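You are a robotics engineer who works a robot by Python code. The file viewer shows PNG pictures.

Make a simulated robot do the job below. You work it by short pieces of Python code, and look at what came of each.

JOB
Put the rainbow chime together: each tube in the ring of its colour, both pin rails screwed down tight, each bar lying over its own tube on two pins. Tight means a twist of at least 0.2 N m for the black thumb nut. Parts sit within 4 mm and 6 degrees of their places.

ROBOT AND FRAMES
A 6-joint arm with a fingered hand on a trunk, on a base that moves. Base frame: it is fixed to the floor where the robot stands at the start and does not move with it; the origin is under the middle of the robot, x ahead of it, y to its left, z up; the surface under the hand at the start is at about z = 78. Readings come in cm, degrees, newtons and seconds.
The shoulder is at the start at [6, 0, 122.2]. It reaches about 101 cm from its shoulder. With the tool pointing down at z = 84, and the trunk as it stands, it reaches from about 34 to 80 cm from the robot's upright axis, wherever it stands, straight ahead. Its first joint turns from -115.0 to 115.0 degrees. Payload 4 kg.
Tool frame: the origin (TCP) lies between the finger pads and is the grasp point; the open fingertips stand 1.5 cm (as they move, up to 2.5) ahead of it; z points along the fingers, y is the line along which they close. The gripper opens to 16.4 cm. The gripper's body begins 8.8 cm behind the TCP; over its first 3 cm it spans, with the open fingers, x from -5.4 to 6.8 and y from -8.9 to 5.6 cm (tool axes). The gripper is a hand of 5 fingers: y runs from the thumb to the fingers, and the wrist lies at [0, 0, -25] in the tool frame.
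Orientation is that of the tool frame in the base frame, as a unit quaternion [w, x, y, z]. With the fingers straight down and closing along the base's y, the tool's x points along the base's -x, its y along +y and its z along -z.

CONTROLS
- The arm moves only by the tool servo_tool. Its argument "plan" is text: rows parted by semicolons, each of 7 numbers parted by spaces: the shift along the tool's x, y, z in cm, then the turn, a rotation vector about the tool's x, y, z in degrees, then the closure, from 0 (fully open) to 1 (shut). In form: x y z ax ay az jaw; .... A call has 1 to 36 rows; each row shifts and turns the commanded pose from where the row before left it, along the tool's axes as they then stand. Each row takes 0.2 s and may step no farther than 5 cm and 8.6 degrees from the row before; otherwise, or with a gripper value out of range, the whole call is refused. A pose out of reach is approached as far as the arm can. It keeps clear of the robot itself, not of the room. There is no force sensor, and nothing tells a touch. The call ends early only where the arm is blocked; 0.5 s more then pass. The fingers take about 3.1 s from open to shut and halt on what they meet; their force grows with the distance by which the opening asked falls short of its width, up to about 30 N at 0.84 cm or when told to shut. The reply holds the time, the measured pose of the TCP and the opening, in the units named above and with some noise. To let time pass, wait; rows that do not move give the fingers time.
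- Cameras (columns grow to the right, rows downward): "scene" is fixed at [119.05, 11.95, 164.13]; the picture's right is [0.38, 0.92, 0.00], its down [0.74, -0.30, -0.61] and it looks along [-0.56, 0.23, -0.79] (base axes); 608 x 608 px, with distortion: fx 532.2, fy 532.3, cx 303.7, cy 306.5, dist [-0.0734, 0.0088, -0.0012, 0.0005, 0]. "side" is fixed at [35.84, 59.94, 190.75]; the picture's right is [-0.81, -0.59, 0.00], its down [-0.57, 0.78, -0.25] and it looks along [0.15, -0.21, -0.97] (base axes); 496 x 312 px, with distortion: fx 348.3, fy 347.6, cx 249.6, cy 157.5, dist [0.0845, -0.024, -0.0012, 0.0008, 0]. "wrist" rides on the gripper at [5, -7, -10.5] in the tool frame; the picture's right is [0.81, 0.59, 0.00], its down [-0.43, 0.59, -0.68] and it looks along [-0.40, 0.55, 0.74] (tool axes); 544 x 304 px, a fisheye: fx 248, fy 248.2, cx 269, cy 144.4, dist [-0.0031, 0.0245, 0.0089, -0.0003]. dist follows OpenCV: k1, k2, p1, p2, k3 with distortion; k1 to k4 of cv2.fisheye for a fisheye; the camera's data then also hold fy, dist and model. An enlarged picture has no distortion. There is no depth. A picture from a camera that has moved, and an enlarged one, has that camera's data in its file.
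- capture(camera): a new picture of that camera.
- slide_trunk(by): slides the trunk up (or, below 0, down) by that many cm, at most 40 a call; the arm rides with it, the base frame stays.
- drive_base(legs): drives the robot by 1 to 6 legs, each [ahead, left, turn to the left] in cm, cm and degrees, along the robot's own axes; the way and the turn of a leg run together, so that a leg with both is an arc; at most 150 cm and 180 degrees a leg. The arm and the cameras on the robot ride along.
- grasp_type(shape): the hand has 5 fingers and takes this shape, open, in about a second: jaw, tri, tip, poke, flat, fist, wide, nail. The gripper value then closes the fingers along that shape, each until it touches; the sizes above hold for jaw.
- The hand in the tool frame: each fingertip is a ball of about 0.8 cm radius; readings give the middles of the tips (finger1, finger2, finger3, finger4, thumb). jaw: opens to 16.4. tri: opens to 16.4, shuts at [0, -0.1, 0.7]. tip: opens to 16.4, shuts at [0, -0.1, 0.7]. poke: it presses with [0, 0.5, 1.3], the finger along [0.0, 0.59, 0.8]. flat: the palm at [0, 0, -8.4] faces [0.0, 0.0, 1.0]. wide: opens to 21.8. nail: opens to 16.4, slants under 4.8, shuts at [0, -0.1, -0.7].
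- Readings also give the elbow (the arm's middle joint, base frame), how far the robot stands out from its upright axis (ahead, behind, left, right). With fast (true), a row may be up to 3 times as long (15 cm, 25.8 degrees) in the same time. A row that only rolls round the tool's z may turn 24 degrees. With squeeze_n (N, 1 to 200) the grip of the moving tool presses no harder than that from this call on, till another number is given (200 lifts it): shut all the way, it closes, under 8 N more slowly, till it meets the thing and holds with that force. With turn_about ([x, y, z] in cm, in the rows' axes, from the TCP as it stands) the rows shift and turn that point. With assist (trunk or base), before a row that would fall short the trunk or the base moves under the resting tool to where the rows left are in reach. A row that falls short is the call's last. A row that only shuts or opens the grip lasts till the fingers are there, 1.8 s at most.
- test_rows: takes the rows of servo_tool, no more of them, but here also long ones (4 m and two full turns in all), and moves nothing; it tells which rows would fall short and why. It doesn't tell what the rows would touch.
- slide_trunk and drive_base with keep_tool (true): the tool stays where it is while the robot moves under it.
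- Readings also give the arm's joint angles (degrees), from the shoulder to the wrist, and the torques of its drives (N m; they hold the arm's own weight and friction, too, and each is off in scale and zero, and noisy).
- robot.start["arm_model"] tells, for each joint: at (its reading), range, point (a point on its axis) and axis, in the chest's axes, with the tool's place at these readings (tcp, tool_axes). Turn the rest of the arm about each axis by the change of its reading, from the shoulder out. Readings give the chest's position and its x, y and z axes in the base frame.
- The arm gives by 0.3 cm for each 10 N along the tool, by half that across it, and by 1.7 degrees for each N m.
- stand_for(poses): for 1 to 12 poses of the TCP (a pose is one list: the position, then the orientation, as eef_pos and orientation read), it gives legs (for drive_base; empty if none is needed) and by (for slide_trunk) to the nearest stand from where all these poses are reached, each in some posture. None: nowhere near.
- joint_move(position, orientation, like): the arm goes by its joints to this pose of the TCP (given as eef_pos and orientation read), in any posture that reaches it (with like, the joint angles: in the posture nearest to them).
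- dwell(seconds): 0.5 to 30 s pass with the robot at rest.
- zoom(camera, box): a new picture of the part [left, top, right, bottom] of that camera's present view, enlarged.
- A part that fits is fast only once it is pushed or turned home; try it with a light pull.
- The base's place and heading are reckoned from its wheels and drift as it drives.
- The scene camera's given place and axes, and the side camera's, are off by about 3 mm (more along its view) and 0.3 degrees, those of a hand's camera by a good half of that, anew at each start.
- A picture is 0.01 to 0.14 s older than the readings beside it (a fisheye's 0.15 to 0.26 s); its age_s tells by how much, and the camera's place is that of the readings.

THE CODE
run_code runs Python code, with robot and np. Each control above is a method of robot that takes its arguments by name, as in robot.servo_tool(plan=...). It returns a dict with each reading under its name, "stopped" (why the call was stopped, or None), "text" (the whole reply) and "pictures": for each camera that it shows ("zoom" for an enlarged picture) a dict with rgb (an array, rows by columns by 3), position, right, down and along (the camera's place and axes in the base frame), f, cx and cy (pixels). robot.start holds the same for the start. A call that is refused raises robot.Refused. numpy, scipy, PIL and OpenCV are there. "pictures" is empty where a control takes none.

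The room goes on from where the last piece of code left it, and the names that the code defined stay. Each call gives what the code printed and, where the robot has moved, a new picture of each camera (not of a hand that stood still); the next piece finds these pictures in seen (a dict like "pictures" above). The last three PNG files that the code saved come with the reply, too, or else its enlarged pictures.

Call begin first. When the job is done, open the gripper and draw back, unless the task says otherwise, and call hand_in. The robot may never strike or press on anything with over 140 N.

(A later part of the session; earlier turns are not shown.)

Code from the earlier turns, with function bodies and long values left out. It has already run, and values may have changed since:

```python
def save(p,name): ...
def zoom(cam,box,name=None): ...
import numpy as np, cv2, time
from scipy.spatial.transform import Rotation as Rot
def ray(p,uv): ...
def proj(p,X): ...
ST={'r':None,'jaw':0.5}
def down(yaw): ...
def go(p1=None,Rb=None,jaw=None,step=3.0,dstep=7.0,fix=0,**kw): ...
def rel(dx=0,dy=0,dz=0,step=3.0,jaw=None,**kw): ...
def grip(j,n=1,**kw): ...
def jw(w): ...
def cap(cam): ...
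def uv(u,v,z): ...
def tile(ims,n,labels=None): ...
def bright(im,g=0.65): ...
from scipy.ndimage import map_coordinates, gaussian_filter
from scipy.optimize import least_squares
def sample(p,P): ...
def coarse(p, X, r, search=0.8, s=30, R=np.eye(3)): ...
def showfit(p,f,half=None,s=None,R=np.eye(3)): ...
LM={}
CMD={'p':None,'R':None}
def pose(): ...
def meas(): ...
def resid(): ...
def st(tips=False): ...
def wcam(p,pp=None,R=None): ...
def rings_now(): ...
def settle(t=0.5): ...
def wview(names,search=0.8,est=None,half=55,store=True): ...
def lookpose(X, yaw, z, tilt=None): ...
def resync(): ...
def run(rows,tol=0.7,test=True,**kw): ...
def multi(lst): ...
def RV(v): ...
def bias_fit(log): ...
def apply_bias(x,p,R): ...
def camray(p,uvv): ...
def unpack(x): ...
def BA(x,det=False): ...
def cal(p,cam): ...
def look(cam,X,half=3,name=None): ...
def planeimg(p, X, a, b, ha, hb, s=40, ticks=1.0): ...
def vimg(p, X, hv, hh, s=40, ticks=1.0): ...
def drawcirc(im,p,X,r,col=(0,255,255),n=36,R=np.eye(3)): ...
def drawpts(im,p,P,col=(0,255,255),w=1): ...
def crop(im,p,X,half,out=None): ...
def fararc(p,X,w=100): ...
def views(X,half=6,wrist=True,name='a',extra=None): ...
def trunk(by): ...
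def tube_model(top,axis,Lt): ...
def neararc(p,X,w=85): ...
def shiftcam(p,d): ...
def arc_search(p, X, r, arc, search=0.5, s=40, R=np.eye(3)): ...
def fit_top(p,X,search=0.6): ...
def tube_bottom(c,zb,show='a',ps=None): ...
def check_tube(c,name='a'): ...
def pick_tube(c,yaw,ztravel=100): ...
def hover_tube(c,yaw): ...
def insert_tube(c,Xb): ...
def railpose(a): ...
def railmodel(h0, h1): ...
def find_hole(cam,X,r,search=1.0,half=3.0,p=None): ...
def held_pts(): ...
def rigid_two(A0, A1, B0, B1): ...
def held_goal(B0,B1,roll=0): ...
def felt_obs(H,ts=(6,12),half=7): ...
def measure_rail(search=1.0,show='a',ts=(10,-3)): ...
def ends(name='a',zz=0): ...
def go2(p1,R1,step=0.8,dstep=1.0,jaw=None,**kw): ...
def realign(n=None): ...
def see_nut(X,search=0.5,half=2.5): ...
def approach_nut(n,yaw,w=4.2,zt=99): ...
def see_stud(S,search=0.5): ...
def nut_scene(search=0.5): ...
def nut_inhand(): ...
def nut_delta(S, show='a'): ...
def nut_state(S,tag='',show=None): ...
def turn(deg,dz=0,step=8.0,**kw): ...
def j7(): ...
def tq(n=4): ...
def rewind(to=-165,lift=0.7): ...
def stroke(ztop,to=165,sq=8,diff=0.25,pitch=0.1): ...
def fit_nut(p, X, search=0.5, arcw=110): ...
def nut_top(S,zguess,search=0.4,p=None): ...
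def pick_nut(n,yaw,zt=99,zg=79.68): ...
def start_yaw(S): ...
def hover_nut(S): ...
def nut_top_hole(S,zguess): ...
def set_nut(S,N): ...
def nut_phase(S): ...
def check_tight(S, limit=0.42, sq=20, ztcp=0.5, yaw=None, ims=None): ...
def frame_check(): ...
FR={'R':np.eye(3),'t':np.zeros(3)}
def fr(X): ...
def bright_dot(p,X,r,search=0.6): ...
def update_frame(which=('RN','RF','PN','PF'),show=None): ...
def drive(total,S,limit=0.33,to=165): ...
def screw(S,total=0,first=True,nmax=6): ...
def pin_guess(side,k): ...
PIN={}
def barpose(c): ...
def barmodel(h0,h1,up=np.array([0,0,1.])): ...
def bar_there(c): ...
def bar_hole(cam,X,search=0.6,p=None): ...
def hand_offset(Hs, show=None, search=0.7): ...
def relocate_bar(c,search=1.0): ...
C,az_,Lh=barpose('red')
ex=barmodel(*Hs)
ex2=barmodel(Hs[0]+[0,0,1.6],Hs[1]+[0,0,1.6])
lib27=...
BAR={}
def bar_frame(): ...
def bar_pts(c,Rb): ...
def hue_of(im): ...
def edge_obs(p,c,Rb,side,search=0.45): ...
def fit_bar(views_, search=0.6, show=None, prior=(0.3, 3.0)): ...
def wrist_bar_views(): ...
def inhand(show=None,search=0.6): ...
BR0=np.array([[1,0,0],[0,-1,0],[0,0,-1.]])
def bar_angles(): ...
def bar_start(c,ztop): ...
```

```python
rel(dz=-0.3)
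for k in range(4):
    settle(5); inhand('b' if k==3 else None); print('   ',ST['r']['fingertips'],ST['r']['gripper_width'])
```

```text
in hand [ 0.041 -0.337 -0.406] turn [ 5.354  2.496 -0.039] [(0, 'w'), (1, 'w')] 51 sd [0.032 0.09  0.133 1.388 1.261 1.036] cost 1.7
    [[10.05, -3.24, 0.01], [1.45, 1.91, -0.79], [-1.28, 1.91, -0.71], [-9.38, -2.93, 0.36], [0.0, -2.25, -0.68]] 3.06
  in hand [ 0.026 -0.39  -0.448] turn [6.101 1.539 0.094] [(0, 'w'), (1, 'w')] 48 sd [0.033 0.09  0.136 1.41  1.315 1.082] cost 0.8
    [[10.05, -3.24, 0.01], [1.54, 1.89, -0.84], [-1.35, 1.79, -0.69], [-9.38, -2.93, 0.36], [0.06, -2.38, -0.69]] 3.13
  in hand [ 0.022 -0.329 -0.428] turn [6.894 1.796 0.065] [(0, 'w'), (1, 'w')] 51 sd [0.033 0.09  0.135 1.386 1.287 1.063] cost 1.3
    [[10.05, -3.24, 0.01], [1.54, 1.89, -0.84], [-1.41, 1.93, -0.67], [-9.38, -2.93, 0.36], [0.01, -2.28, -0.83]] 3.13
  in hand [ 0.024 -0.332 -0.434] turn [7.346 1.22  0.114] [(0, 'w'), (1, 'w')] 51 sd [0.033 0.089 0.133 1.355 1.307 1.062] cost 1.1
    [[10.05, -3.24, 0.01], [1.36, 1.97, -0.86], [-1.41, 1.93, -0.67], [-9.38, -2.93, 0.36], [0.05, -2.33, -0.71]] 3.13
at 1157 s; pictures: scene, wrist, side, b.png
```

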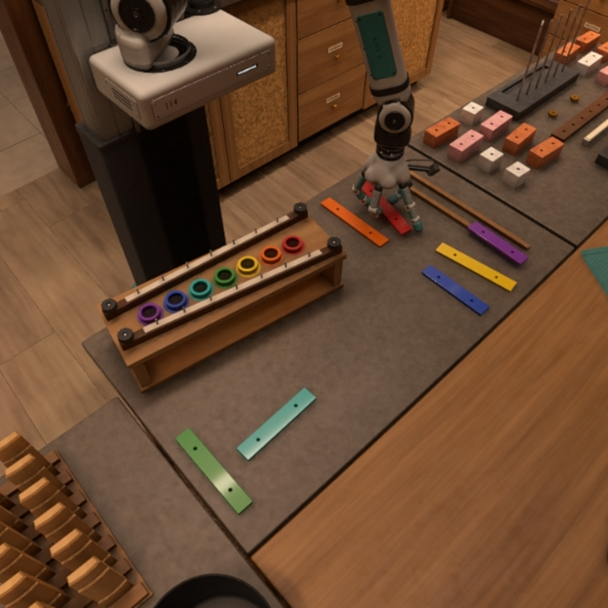

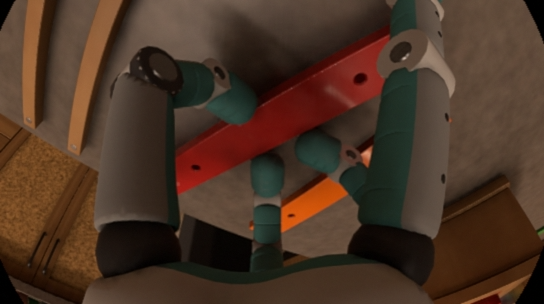

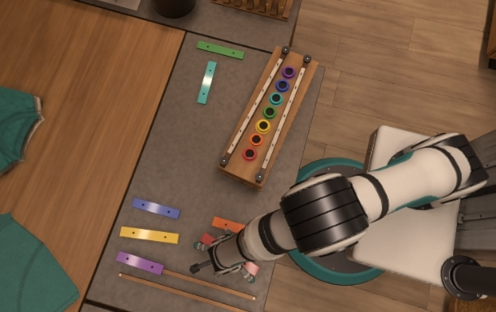

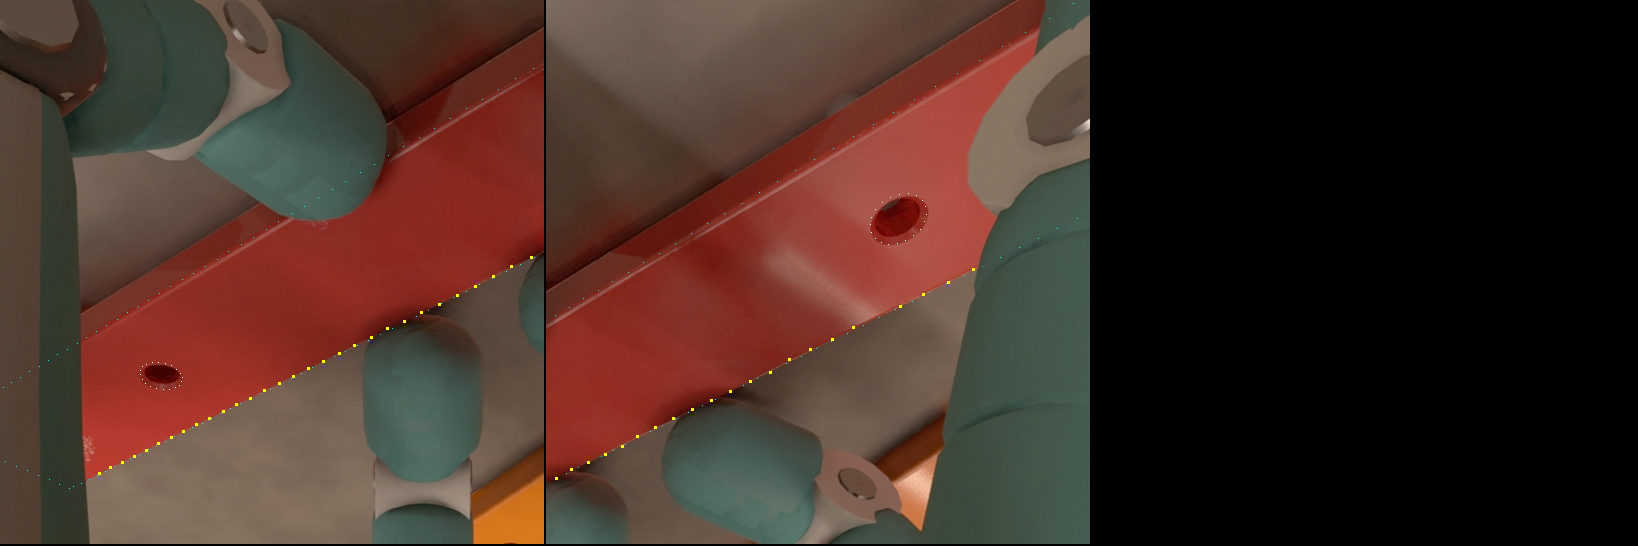

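```python
go([CMD['p'][0],CMD['p'][1],78.45],step=0.3); grip(jw(4.6),2); settle(); rel(dz=2.5,step=0.8); grip(jw(4.3),2); settle(); st(True)
ims=relocate_bar('red',0.8)
C,az_,Lh=barpose('red'); yaw=az_-180; R=down(yaw); P=C+R@np.array([0,0.25,0]); Hs=[LM['bar_red0'][0],LM['bar_red1'][0]]
x,ng=hand_offset(Hs)
go([P[0]-x[0],P[1]-x[1],78.5],yaw-x[3],step=0.8); settle(); t0=tq(2)
rel(dz=-0.47,step=0.25); print(t0,ST['r']['joint torques'])
grip(1.0,2,squeeze_n=8); st(True)
bar_start('red',-0.8); inhand('a')
```

```text
t 1163.6 cmd [39.072 64.684 80.95 ] yaw -174.59 res [ 0.228  0.206  0.     0.114  0.005 -0.253] w 4.23 q [-37.2, 49.4, 0.0, 109.4, 0.3, 21.0, 141.9] cz 122.26
  tips [[11.24, -3.79, -1.08], [1.71, 2.4, -0.87], [-1.65, 2.29, -0.75], [-11.16, -3.53, -1.09], [-0.02, -3.0, -0.71]] tq [-0.41, -21.57, 0.22, -4.88, 0.2, -0.09, -0.07]
bar_red0 [0.124 0.106 0.   ] 0.07 0.56
bar_red1 [0.078 0.126 0.   ] 0.82 0.86
spacing 11.060713166893878
  hand offset [0.268 0.043 0.153 0.288] scores [0.81, 1.06] cost 1.4 res [ 0.228  0.206  0.     0.114  0.005 -0.253]
[ -0.425 -21.545   0.485  -4.37    0.205  -0.08   -0.09 ] [-0.17, -20.42, 0.21, -4.48, 0.29, -0.18, -0.08]
t 1167.9 cmd [38.941 64.828 78.03 ] yaw -174.43 res [ 0.139  0.332 -0.02  -0.006  0.114  0.046] w 3.27 q [-37.5, 53.6, 0.0, 107.4, 0.3, 19.0, 141.8] cz 122.26
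  tips [[11.21, -3.69, -1.11], [1.44, 1.88, -0.77], [-1.32, 1.92, -0.82], [-11.32, -3.71, -1.06], [0.04, -2.55, -0.8]] tq [-0.37, -21.24, 0.65, -4.74, 0.23, -0.17, -0.08]
  hue [0.986 0.14  0.089]
  in hand [ 0.109 -0.308 -0.69 ] turn [0.733 0.523 0.22 ] [(0, 'w'), (1, 'w')] 50 sd [0.036 0.086 0.127 1.54  1.251 1.066] cost 1.0
at 1168 s; pictures: scene, wrist, side, a.png
```

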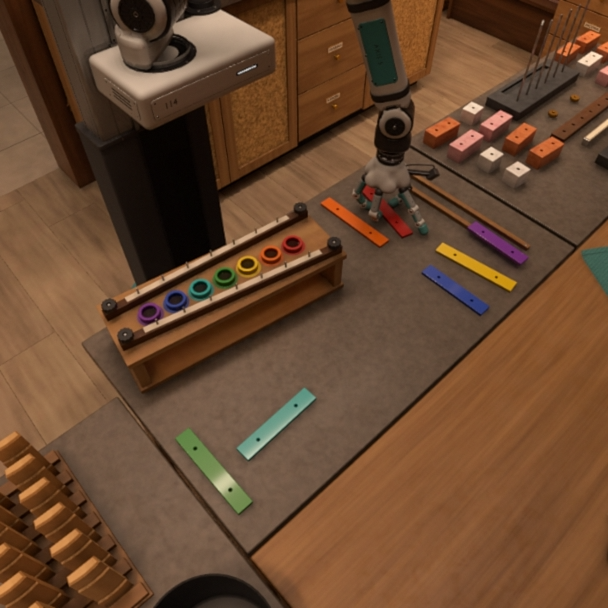

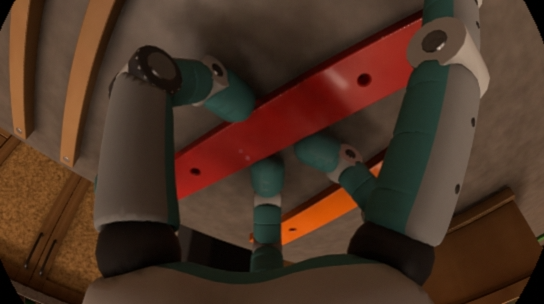

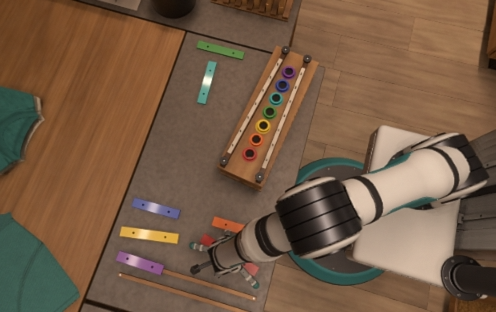

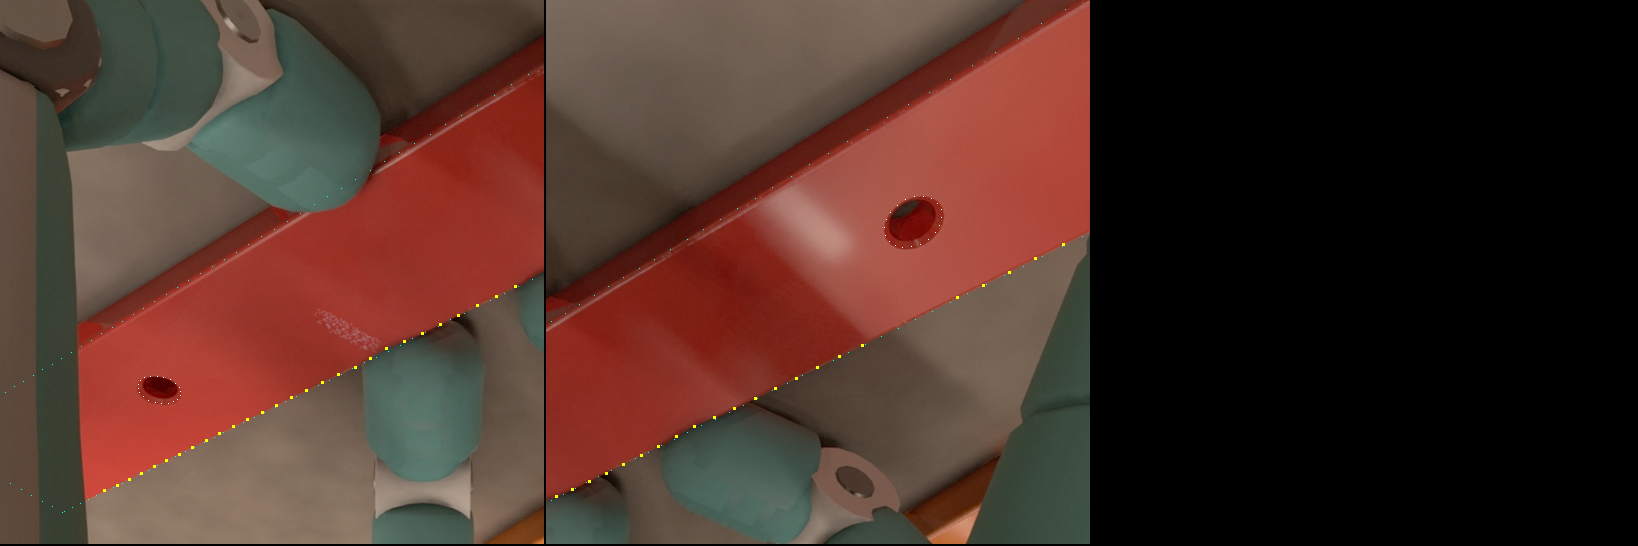

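```python
import glob,os
fs=sorted(glob.glob('/workdir/runs/start0/lib*.py'),key=os.path.getmtime)
print([(os.path.basename(f),os.path.getsize(f)) for f in fs])
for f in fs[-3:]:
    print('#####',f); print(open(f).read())
```

```text
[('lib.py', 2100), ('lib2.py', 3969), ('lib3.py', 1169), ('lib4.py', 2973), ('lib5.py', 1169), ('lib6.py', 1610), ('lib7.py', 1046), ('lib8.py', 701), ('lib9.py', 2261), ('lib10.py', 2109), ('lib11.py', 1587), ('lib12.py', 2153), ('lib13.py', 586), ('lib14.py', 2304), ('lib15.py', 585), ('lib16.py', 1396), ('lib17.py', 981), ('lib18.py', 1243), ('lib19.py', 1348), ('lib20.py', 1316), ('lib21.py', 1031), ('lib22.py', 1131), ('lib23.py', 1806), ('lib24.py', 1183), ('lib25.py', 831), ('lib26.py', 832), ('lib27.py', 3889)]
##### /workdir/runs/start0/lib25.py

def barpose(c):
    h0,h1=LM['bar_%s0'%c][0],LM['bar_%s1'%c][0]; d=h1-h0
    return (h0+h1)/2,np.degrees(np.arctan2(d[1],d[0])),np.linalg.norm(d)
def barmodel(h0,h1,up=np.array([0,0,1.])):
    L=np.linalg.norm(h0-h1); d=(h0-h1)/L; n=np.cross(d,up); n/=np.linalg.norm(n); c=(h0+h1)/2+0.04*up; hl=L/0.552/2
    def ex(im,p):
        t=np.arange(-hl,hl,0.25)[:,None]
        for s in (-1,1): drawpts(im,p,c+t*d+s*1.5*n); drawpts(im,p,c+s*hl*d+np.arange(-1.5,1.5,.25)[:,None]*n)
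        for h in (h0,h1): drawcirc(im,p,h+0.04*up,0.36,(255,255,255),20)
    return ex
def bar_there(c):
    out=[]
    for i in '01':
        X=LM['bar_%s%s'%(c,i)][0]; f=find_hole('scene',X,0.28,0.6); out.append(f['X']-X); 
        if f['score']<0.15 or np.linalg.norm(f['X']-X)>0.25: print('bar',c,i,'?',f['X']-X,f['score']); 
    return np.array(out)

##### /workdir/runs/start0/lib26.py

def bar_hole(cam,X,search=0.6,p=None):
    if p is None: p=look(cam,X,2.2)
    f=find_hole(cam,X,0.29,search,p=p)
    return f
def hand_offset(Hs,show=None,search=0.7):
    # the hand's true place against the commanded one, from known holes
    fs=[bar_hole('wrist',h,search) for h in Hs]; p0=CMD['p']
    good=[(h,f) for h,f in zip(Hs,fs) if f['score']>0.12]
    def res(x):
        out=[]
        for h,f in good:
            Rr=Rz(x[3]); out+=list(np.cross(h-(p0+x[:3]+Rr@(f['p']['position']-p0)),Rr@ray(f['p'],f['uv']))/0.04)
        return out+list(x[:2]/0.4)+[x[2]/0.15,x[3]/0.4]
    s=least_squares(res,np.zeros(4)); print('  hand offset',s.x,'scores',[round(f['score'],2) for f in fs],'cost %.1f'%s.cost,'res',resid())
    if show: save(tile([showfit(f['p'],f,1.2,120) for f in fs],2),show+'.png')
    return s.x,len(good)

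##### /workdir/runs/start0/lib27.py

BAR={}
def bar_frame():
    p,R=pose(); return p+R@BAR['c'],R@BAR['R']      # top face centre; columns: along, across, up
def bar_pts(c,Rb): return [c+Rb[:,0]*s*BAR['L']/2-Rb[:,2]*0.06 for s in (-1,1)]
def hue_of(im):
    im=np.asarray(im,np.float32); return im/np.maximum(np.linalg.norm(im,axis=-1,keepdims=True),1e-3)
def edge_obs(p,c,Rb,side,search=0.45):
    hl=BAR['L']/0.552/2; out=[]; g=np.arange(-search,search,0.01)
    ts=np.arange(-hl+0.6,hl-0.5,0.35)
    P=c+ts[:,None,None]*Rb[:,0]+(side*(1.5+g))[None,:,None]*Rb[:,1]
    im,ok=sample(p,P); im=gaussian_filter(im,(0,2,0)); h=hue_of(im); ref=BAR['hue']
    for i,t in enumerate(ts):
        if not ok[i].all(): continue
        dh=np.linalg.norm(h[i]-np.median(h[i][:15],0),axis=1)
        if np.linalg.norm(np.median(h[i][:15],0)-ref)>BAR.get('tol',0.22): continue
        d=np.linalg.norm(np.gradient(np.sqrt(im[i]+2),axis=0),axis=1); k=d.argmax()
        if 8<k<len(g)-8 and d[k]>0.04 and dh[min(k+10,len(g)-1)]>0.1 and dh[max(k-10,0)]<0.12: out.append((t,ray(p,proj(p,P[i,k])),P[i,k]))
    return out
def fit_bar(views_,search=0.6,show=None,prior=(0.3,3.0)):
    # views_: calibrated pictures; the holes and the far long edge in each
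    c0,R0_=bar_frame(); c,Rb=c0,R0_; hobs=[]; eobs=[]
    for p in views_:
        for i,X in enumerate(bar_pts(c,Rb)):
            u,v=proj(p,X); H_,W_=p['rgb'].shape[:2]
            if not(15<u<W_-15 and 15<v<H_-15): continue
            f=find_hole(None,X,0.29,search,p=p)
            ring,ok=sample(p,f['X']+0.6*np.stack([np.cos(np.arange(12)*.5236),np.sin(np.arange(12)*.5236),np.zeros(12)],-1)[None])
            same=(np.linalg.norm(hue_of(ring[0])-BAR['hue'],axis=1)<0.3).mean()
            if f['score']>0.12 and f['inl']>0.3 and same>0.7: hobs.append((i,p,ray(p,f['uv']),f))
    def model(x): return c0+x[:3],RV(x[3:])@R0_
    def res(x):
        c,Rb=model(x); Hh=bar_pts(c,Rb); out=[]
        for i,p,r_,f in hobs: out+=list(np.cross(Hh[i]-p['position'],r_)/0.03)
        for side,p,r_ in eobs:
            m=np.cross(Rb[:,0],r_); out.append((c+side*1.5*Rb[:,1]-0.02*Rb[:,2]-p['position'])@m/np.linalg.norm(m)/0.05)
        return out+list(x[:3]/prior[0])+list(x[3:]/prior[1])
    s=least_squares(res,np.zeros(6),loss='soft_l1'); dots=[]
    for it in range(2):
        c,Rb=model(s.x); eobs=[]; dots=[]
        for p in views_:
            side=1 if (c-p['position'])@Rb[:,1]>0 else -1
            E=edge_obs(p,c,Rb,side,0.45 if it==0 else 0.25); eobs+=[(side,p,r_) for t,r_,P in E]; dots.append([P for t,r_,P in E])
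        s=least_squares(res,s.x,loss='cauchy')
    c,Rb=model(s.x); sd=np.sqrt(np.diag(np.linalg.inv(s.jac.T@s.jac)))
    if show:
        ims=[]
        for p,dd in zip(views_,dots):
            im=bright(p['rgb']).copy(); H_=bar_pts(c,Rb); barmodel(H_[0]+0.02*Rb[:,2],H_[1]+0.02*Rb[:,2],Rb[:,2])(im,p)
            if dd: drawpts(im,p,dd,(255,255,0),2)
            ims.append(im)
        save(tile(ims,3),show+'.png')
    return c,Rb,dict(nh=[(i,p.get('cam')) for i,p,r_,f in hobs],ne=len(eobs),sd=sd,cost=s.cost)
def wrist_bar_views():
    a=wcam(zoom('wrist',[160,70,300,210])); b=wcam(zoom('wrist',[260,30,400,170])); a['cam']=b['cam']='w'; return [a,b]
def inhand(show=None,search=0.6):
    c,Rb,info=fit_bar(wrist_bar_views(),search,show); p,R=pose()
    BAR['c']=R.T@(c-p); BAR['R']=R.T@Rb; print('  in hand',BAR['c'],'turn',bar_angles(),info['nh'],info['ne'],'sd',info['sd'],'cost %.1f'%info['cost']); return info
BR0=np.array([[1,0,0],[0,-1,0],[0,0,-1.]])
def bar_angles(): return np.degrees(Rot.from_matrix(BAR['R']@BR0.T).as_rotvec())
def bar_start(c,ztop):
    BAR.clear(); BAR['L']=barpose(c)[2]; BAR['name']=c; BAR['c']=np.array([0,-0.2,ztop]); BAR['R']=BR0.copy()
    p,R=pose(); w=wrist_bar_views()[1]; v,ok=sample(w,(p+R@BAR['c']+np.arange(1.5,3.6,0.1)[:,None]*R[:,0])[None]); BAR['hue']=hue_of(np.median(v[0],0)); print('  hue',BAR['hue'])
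at 1168 s; pictures: none, as the robot has not moved
```

```python
settle(1.0); st(True)
rel(dz=1.6,step=0.8); settle(1.0); st(True)
inhand('a')
settle(5); inhand(); st(True)
```

```text
t 1168.9 cmd [38.941 64.828 78.03 ] yaw -174.43 res [0.149 0.312 0.18  0.343 0.017 0.046] w 3.14 q [-37.5, 53.4, 0.0, 107.5, 0.8, 18.7, 141.2] cz 122.27
  tips [[10.54, -3.41, -0.46], [1.26, 1.84, -0.8], [-1.35, 1.9, -0.88], [-10.47, -3.39, -0.36], [-0.06, -2.27, -0.7]] tq [0.39, -19.52, 0.71, -3.53, 0.17, 0.07, -0.06]
t 1170.8 cmd [38.941 64.828 79.63 ] yaw -174.43 res [ 0.059  0.162 -0.1   -0.    -0.     0.046] w 3.06 q [-37.5, 51.3, 0.0, 108.6, 0.3, 20.1, 141.8] cz 122.26
  tips [[9.42, -3.11, 0.25], [1.26, 1.84, -0.8], [-1.35, 1.9, -0.88], [-9.95, -3.16, -0.09], [-0.06, -2.27, -0.7]] tq [-0.39, -22.1, 0.75, -4.96, 0.19, -0.11, -0.08]
  in hand [ 0.117 -0.286 -0.718] turn [1.862 0.026 0.119] [(0, 'w'), (1, 'w')] 46 sd [0.037 0.084 0.125 1.524 1.258 1.065] cost 1.4
  in hand [ 0.076 -0.379 -0.684] turn [ 2.919 -2.698 -0.009] [(0, 'w'), (1, 'w')] 48 sd [0.042 0.085 0.13  1.516 1.446 1.153] cost 2.4
t 1175.8 cmd [38.941 64.828 79.63 ] yaw -174.43 res [ 0.059  0.162 -0.11  -0.    -0.     0.046] w 3.13 q [-37.5, 51.3, 0.0, 108.6, 0.3, 20.1, 141.8] cz 122.26
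  tips [[8.95, -2.96, 0.48], [1.4, 1.86, -0.86], [-1.37, 1.86, -0.8], [-9.95, -3.16, -0.09], [0.0, -2.43, -0.74]] tq [-0.07, -22.3, 0.66, -5.01, 0.24, -0.15, -0.04]
at 1176 s; pictures: scene, wrist, side, a.png
```

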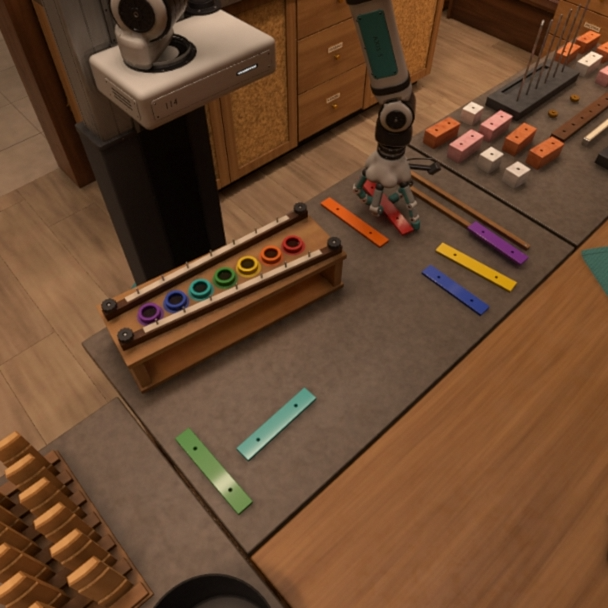

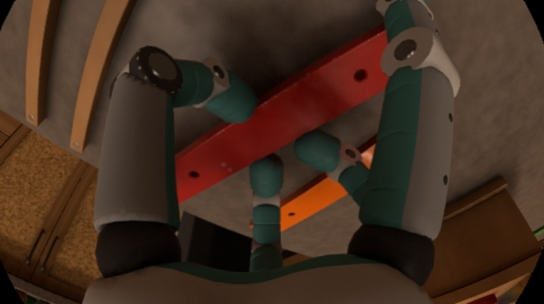

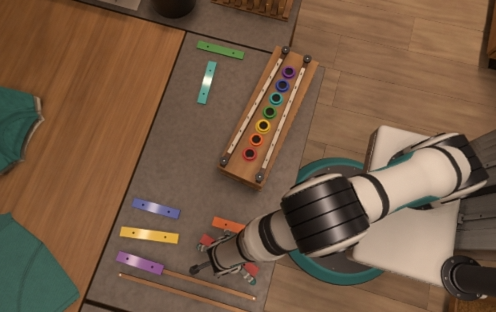

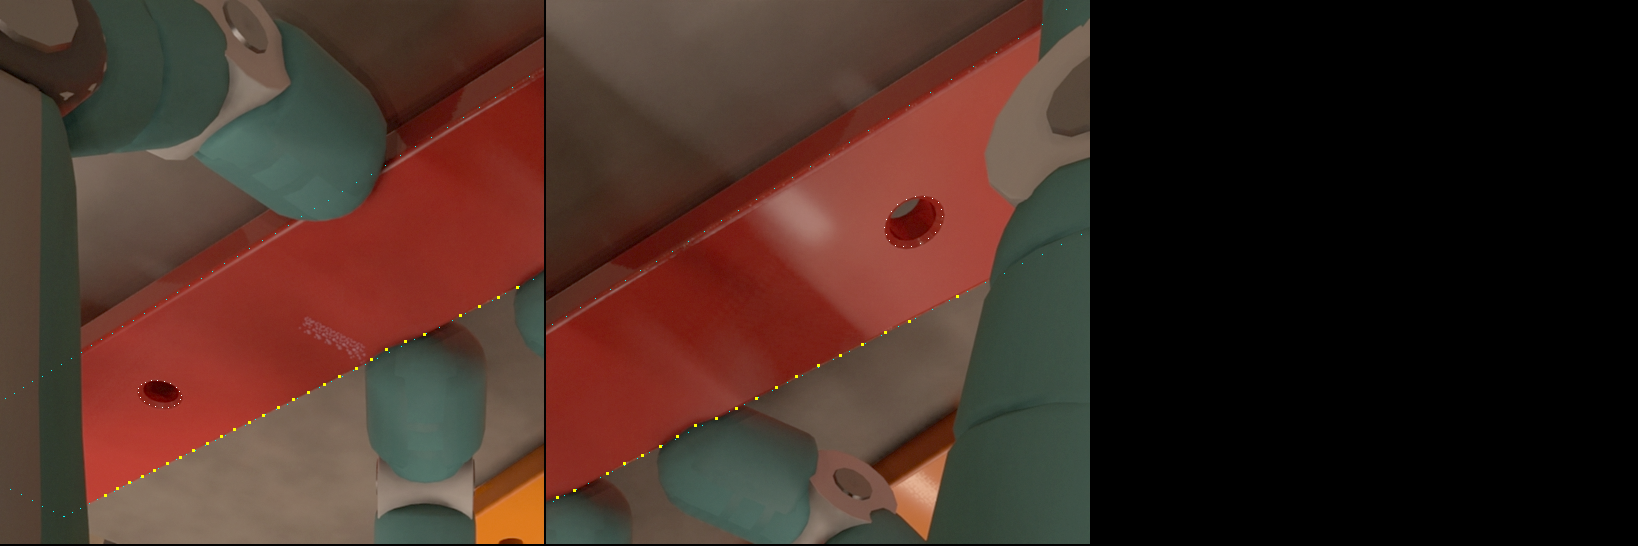

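```python
for k in range(5):
    settle(4); inhand('a' if k==4 else None); print(ST['r']['fingertips'],ST['r']['gripper_width'])
c,Rb=bar_frame()
ps=[look('scene',c,11),look('side',c,11)]
c2,Rb2,info=fit_bar(ps+wrist_bar_views(),0.6,'b'); p,R=pose(); print(R.T@(c2-p),np.degrees(Rot.from_matrix(R.T@Rb2@BR0.T).as_rotvec()),info)
```

```text
in hand [ 0.084 -0.327 -0.651] turn [ 4.044 -2.852  0.09 ] [(0, 'w'), (1, 'w')] 48 sd [0.04  0.078 0.12  1.497 1.318 1.044] cost 2.2
[[8.95, -2.96, 0.48], [1.41, 1.88, -0.75], [-1.39, 1.78, -0.65], [-9.95, -3.16, -0.09], [0.04, -2.34, -0.78]] 3.07
  in hand [ 0.096 -0.317 -0.652] turn [ 4.232 -3.077 -0.145] [(0, 'w'), (1, 'w')] 49 sd [0.04  0.076 0.117 1.435 1.301 1.006] cost 2.5
[[8.95, -2.96, 0.48], [1.41, 1.88, -0.75], [-1.39, 1.88, -0.74], [-9.95, -3.16, -0.09], [0.04, -2.34, -0.78]] 3.07
  in hand [ 0.092 -0.321 -0.65 ] turn [ 4.14  -2.987 -0.045] [(0, 'w'), (1, 'w')] 49 sd [0.04  0.076 0.117 1.436 1.296 0.998] cost 2.0
[[8.95, -2.96, 0.48], [1.41, 1.88, -0.75], [-1.45, 1.75, -0.79], [-9.95, -3.16, -0.09], [0.04, -2.34, -0.78]] 3.07
  in hand [ 0.092 -0.323 -0.653] turn [ 4.075 -2.965 -0.055] [(0, 'w'), (1, 'w')] 49 sd [0.04  0.076 0.117 1.437 1.295 0.998] cost 2.2
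[[8.95, -2.96, 0.48], [1.41, 1.88, -0.75], [-1.45, 1.75, -0.79], [-9.95, -3.16, -0.09], [0.04, -2.34, -0.78]] 3.07
  in hand [ 0.079 -0.324 -0.655] turn [ 4.084 -2.933  0.301] [(0, 'w'), (1, 'w')] 48 sd [0.04  0.076 0.117 1.432 1.302 1.008] cost 2.1
[[8.95, -2.96, 0.48], [1.41, 1.88, -0.75], [-1.45, 1.75, -0.79], [-9.95, -3.16, -0.09], [0.04, -2.34, -0.78]] 3.07
[ 0.146 -0.257 -0.533] [ 2.875 -4.887  1.864] {'nh': [(0, None), (0, 'w'), (1, 'w')], 'ne': 49, 'sd': array([0.042, 0.086, 0.136, 2.124, 1.152, 0.86 ]), 'cost': np.float64(6.441618428442788)}
at 1196 s; pictures: scene, wrist, side, a.png, b.png
```

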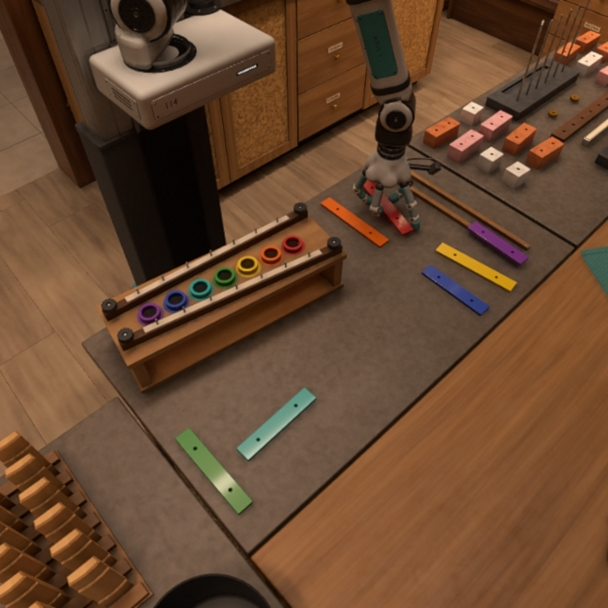

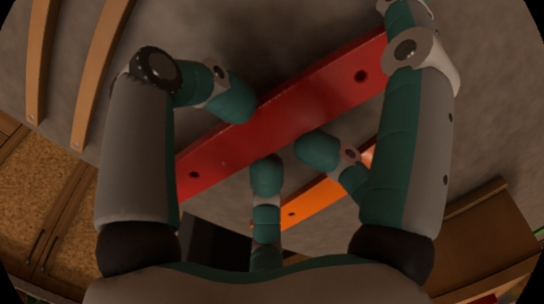

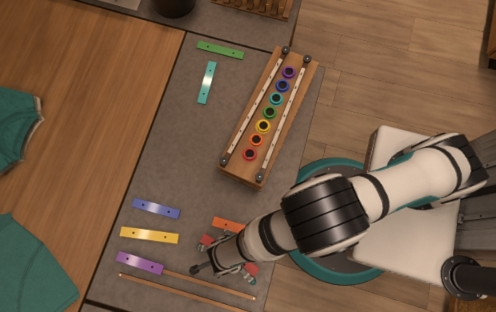

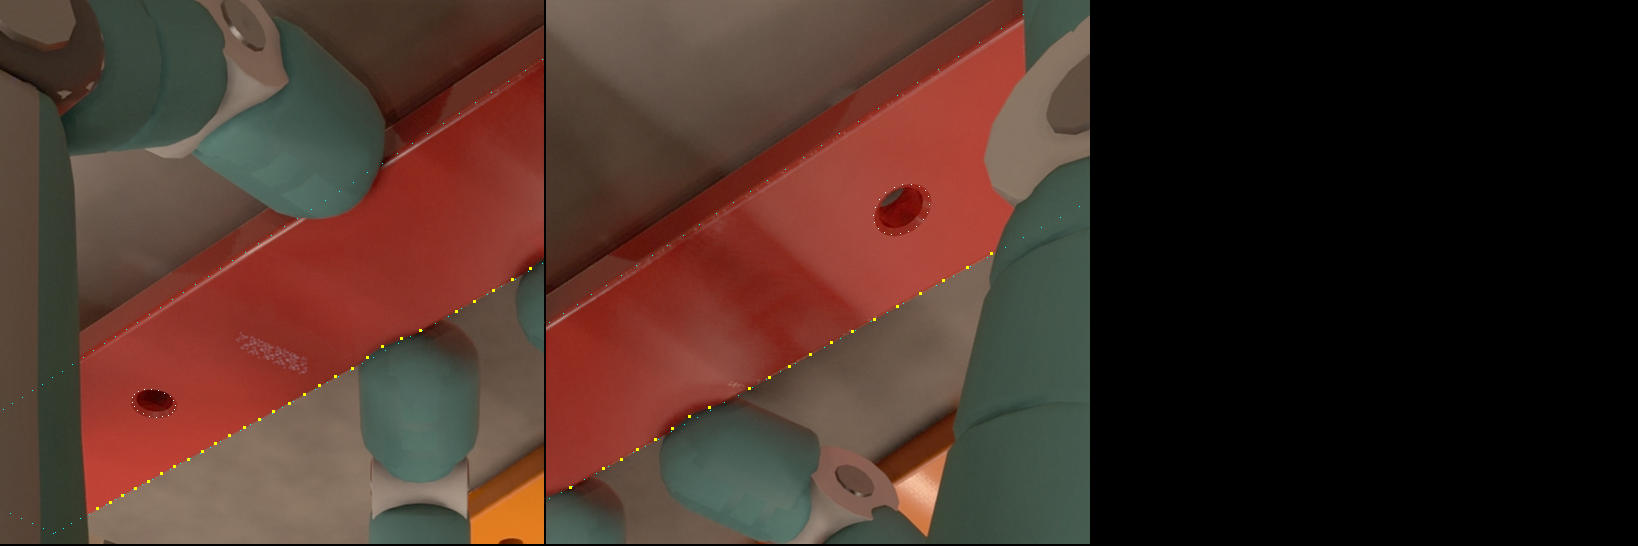

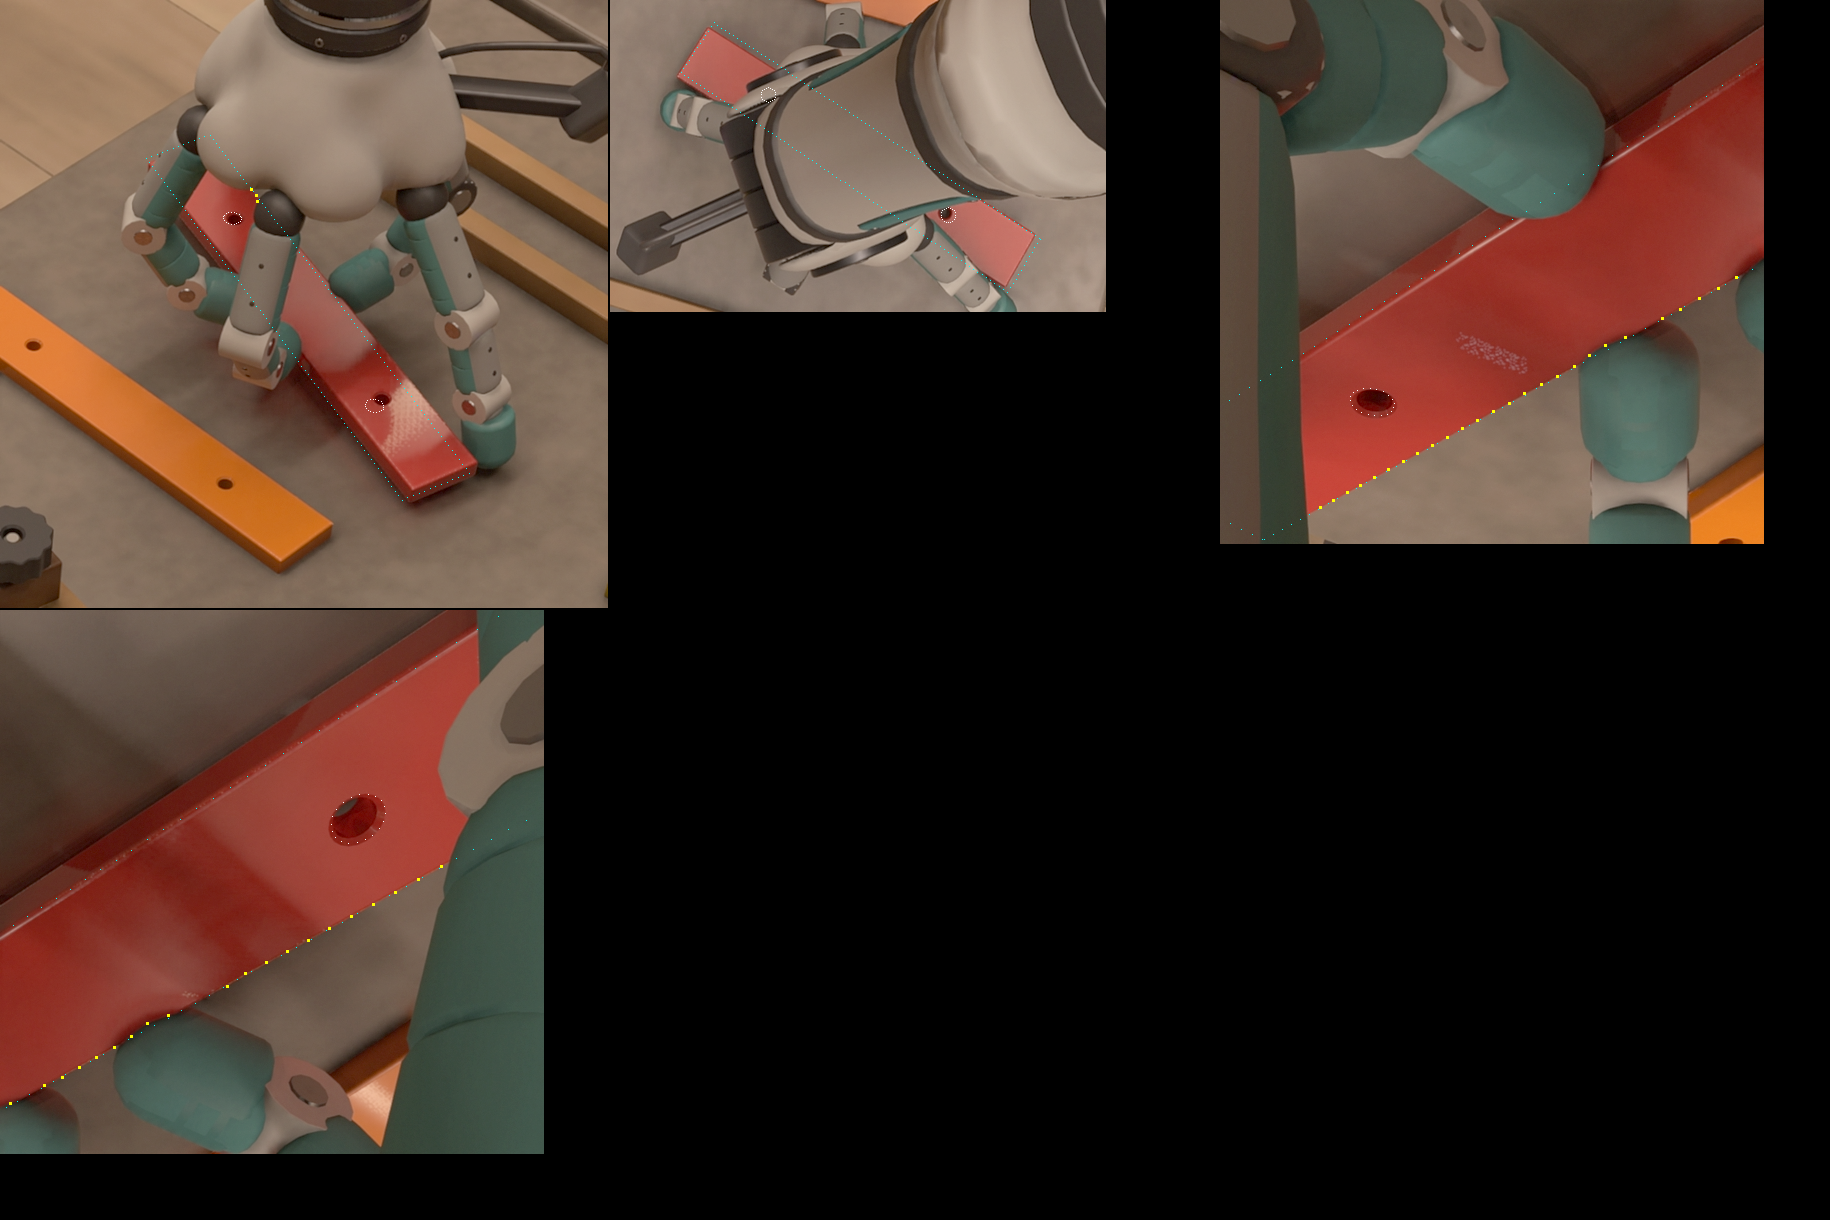

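```python
j=ST['jaw']
run([[0,0,-1.5,0,0,0,j],[0,0,1.5,0,0,0,j],[0,1.5,0,0,0,0,j],[0,-1.5,0,0,0,0,j],[1.5,0,0,0,0,0,j],[-1.5,0,0,0,0,0,j]]*2); settle(); inhand()
rel(dz=2.4,step=0.8); settle(); inhand()
p=CMD['p'].copy()
go(p,-174.43+90,dstep=5); settle(); inhand(); 
go(p,11.4,dstep=5); settle(); inhand('a'); st(True)
print({k:np.round(v,2) for k,v in PIN.items()}); print(FR if 'FR' in globals() else None)
import inspect
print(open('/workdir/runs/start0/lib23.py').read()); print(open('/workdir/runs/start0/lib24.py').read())
```

```text
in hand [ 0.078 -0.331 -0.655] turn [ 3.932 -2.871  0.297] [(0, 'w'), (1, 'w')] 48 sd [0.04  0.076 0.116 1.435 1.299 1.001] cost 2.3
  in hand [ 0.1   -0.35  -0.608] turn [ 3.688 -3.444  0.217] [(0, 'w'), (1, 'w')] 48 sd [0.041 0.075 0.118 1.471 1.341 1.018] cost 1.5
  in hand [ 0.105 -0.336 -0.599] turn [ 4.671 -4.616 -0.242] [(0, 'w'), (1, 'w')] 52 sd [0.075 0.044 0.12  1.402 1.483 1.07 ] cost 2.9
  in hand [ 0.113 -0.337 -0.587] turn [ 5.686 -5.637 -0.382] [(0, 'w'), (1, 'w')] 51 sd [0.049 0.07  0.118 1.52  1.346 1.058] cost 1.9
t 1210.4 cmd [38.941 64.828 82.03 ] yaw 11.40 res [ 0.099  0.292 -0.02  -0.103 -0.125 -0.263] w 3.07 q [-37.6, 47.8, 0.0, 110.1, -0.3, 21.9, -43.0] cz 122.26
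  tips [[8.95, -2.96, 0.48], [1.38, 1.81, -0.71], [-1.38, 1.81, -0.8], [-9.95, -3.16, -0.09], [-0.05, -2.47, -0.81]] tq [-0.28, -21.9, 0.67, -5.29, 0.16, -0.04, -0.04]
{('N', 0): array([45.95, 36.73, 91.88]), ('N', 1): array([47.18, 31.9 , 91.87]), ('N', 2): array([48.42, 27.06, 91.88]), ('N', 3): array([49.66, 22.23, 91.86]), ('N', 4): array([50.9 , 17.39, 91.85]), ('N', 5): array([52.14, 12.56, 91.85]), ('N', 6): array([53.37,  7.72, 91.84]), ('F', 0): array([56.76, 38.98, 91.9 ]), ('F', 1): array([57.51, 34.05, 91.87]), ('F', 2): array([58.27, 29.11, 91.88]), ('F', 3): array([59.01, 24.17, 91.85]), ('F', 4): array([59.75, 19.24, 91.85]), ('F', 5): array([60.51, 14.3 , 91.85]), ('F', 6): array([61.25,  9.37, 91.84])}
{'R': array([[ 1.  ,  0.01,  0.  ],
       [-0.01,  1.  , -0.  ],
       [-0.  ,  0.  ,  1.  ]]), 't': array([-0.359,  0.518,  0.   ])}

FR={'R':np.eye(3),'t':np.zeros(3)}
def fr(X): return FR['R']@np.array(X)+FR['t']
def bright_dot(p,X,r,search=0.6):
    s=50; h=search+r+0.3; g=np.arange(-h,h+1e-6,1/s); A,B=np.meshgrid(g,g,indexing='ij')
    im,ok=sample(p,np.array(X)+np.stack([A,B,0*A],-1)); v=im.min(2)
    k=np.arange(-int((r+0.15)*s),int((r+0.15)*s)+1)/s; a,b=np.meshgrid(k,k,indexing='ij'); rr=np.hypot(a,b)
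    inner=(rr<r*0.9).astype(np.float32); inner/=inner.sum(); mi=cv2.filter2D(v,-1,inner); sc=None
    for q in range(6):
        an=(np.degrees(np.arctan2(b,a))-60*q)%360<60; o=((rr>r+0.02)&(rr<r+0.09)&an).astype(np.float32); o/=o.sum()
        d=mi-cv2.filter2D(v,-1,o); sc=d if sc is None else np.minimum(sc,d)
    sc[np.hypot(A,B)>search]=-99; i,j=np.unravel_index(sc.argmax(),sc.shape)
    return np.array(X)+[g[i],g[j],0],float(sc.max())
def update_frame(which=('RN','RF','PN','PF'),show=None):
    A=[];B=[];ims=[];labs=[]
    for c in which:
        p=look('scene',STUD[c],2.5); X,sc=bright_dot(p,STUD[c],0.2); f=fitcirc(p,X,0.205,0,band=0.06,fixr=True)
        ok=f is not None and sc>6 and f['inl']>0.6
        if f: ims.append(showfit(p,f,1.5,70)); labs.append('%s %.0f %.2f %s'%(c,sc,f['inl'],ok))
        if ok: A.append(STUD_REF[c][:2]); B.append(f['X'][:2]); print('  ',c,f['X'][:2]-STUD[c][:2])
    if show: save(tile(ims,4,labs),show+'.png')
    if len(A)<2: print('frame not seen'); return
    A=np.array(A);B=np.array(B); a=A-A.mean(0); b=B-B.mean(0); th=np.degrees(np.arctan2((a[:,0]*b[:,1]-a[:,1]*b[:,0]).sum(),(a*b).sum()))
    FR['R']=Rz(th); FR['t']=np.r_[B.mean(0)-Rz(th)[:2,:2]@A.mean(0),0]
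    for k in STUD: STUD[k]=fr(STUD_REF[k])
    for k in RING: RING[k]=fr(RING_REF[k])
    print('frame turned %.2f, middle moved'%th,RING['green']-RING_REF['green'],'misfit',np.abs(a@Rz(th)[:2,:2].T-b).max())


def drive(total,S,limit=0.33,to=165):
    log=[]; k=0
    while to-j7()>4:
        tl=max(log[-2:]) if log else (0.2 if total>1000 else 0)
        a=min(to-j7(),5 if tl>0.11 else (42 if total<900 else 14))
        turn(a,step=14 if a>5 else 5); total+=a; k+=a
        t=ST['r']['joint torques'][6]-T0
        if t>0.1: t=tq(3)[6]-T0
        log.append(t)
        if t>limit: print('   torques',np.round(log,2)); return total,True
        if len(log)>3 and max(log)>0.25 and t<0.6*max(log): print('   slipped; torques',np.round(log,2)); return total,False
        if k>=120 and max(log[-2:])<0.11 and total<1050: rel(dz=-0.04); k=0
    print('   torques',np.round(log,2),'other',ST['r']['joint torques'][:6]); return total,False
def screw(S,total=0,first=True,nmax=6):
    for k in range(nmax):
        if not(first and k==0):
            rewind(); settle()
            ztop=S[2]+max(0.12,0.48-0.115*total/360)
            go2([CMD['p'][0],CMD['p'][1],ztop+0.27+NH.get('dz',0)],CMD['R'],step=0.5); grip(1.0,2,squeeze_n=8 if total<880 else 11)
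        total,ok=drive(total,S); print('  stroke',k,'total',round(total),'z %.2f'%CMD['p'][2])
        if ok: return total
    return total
at 1210 s; pictures: scene, wrist, side, a.png
```

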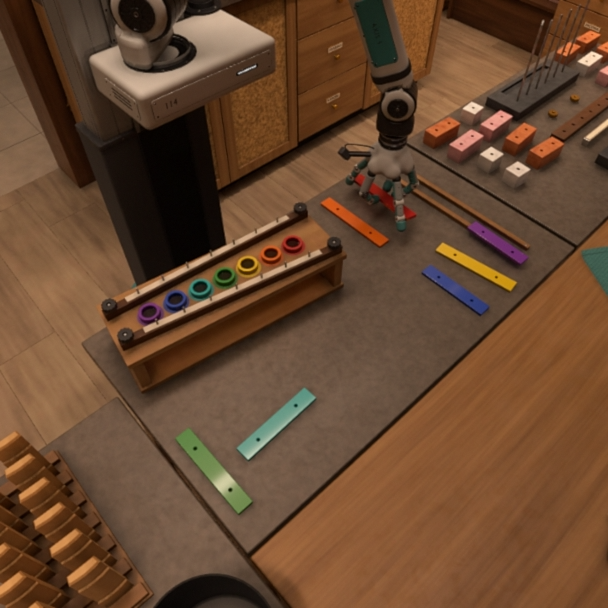

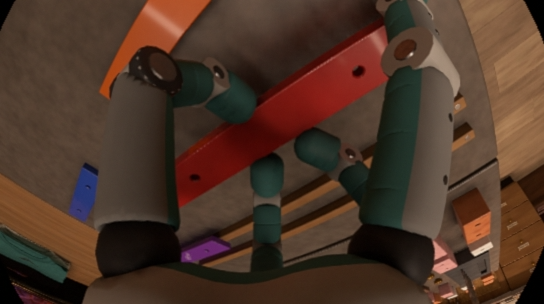

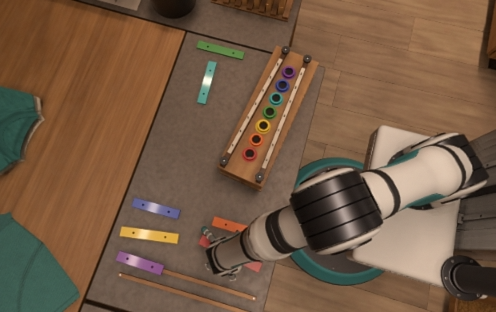

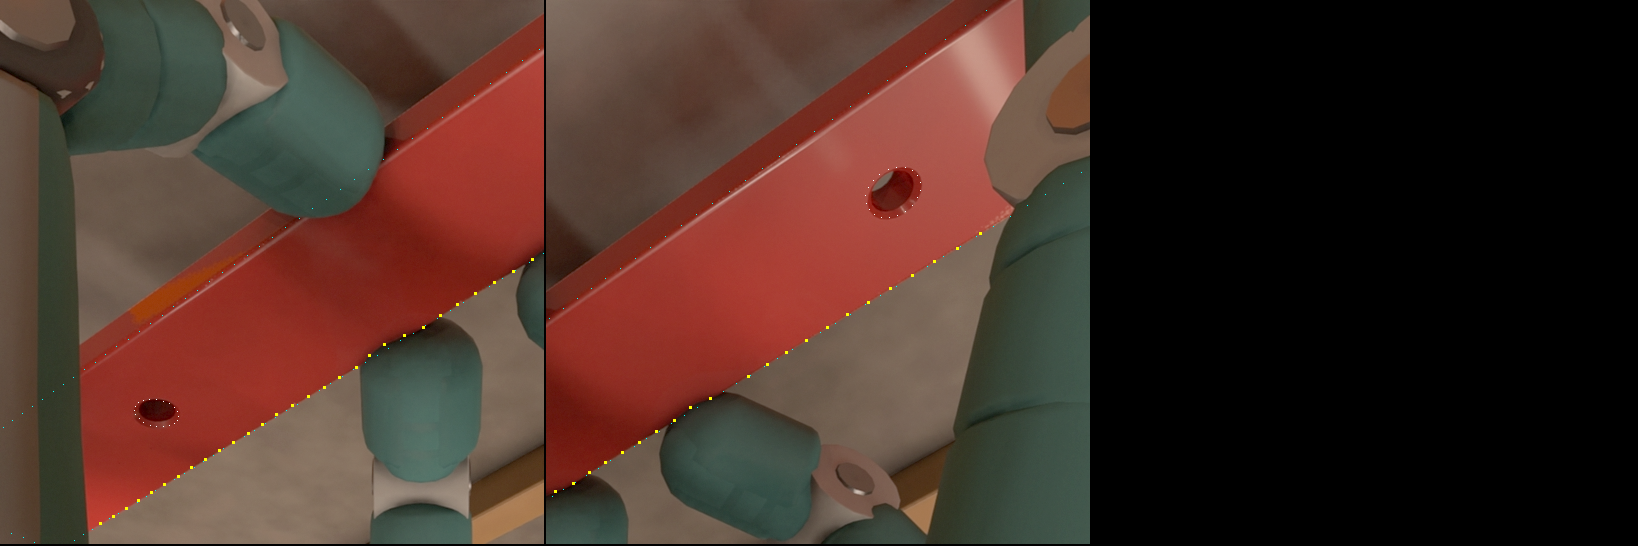

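```python
a0=np.array([24.3,70.8,79.35]); a1=np.array([62,83.5,79.35]); sd_=(a1-a0)/np.linalg.norm(a1-a0); sn_=np.array([-sd_[1],sd_[0],0])
Xs=a0+sd_*17
ps=[look('scene',Xs,20),look('side',Xs,22),wcam(cap('wrist'))]
ims=[planeimg(p,Xs,-sn_,sd_,6,20,s=35,ticks=1.0) for p in ps]
save(tile(ims,1),'a.png'); save(bright(ps[0]['rgb']),'b.png')
```

```text
at 1210 s; pictures: a.png, b.png
```

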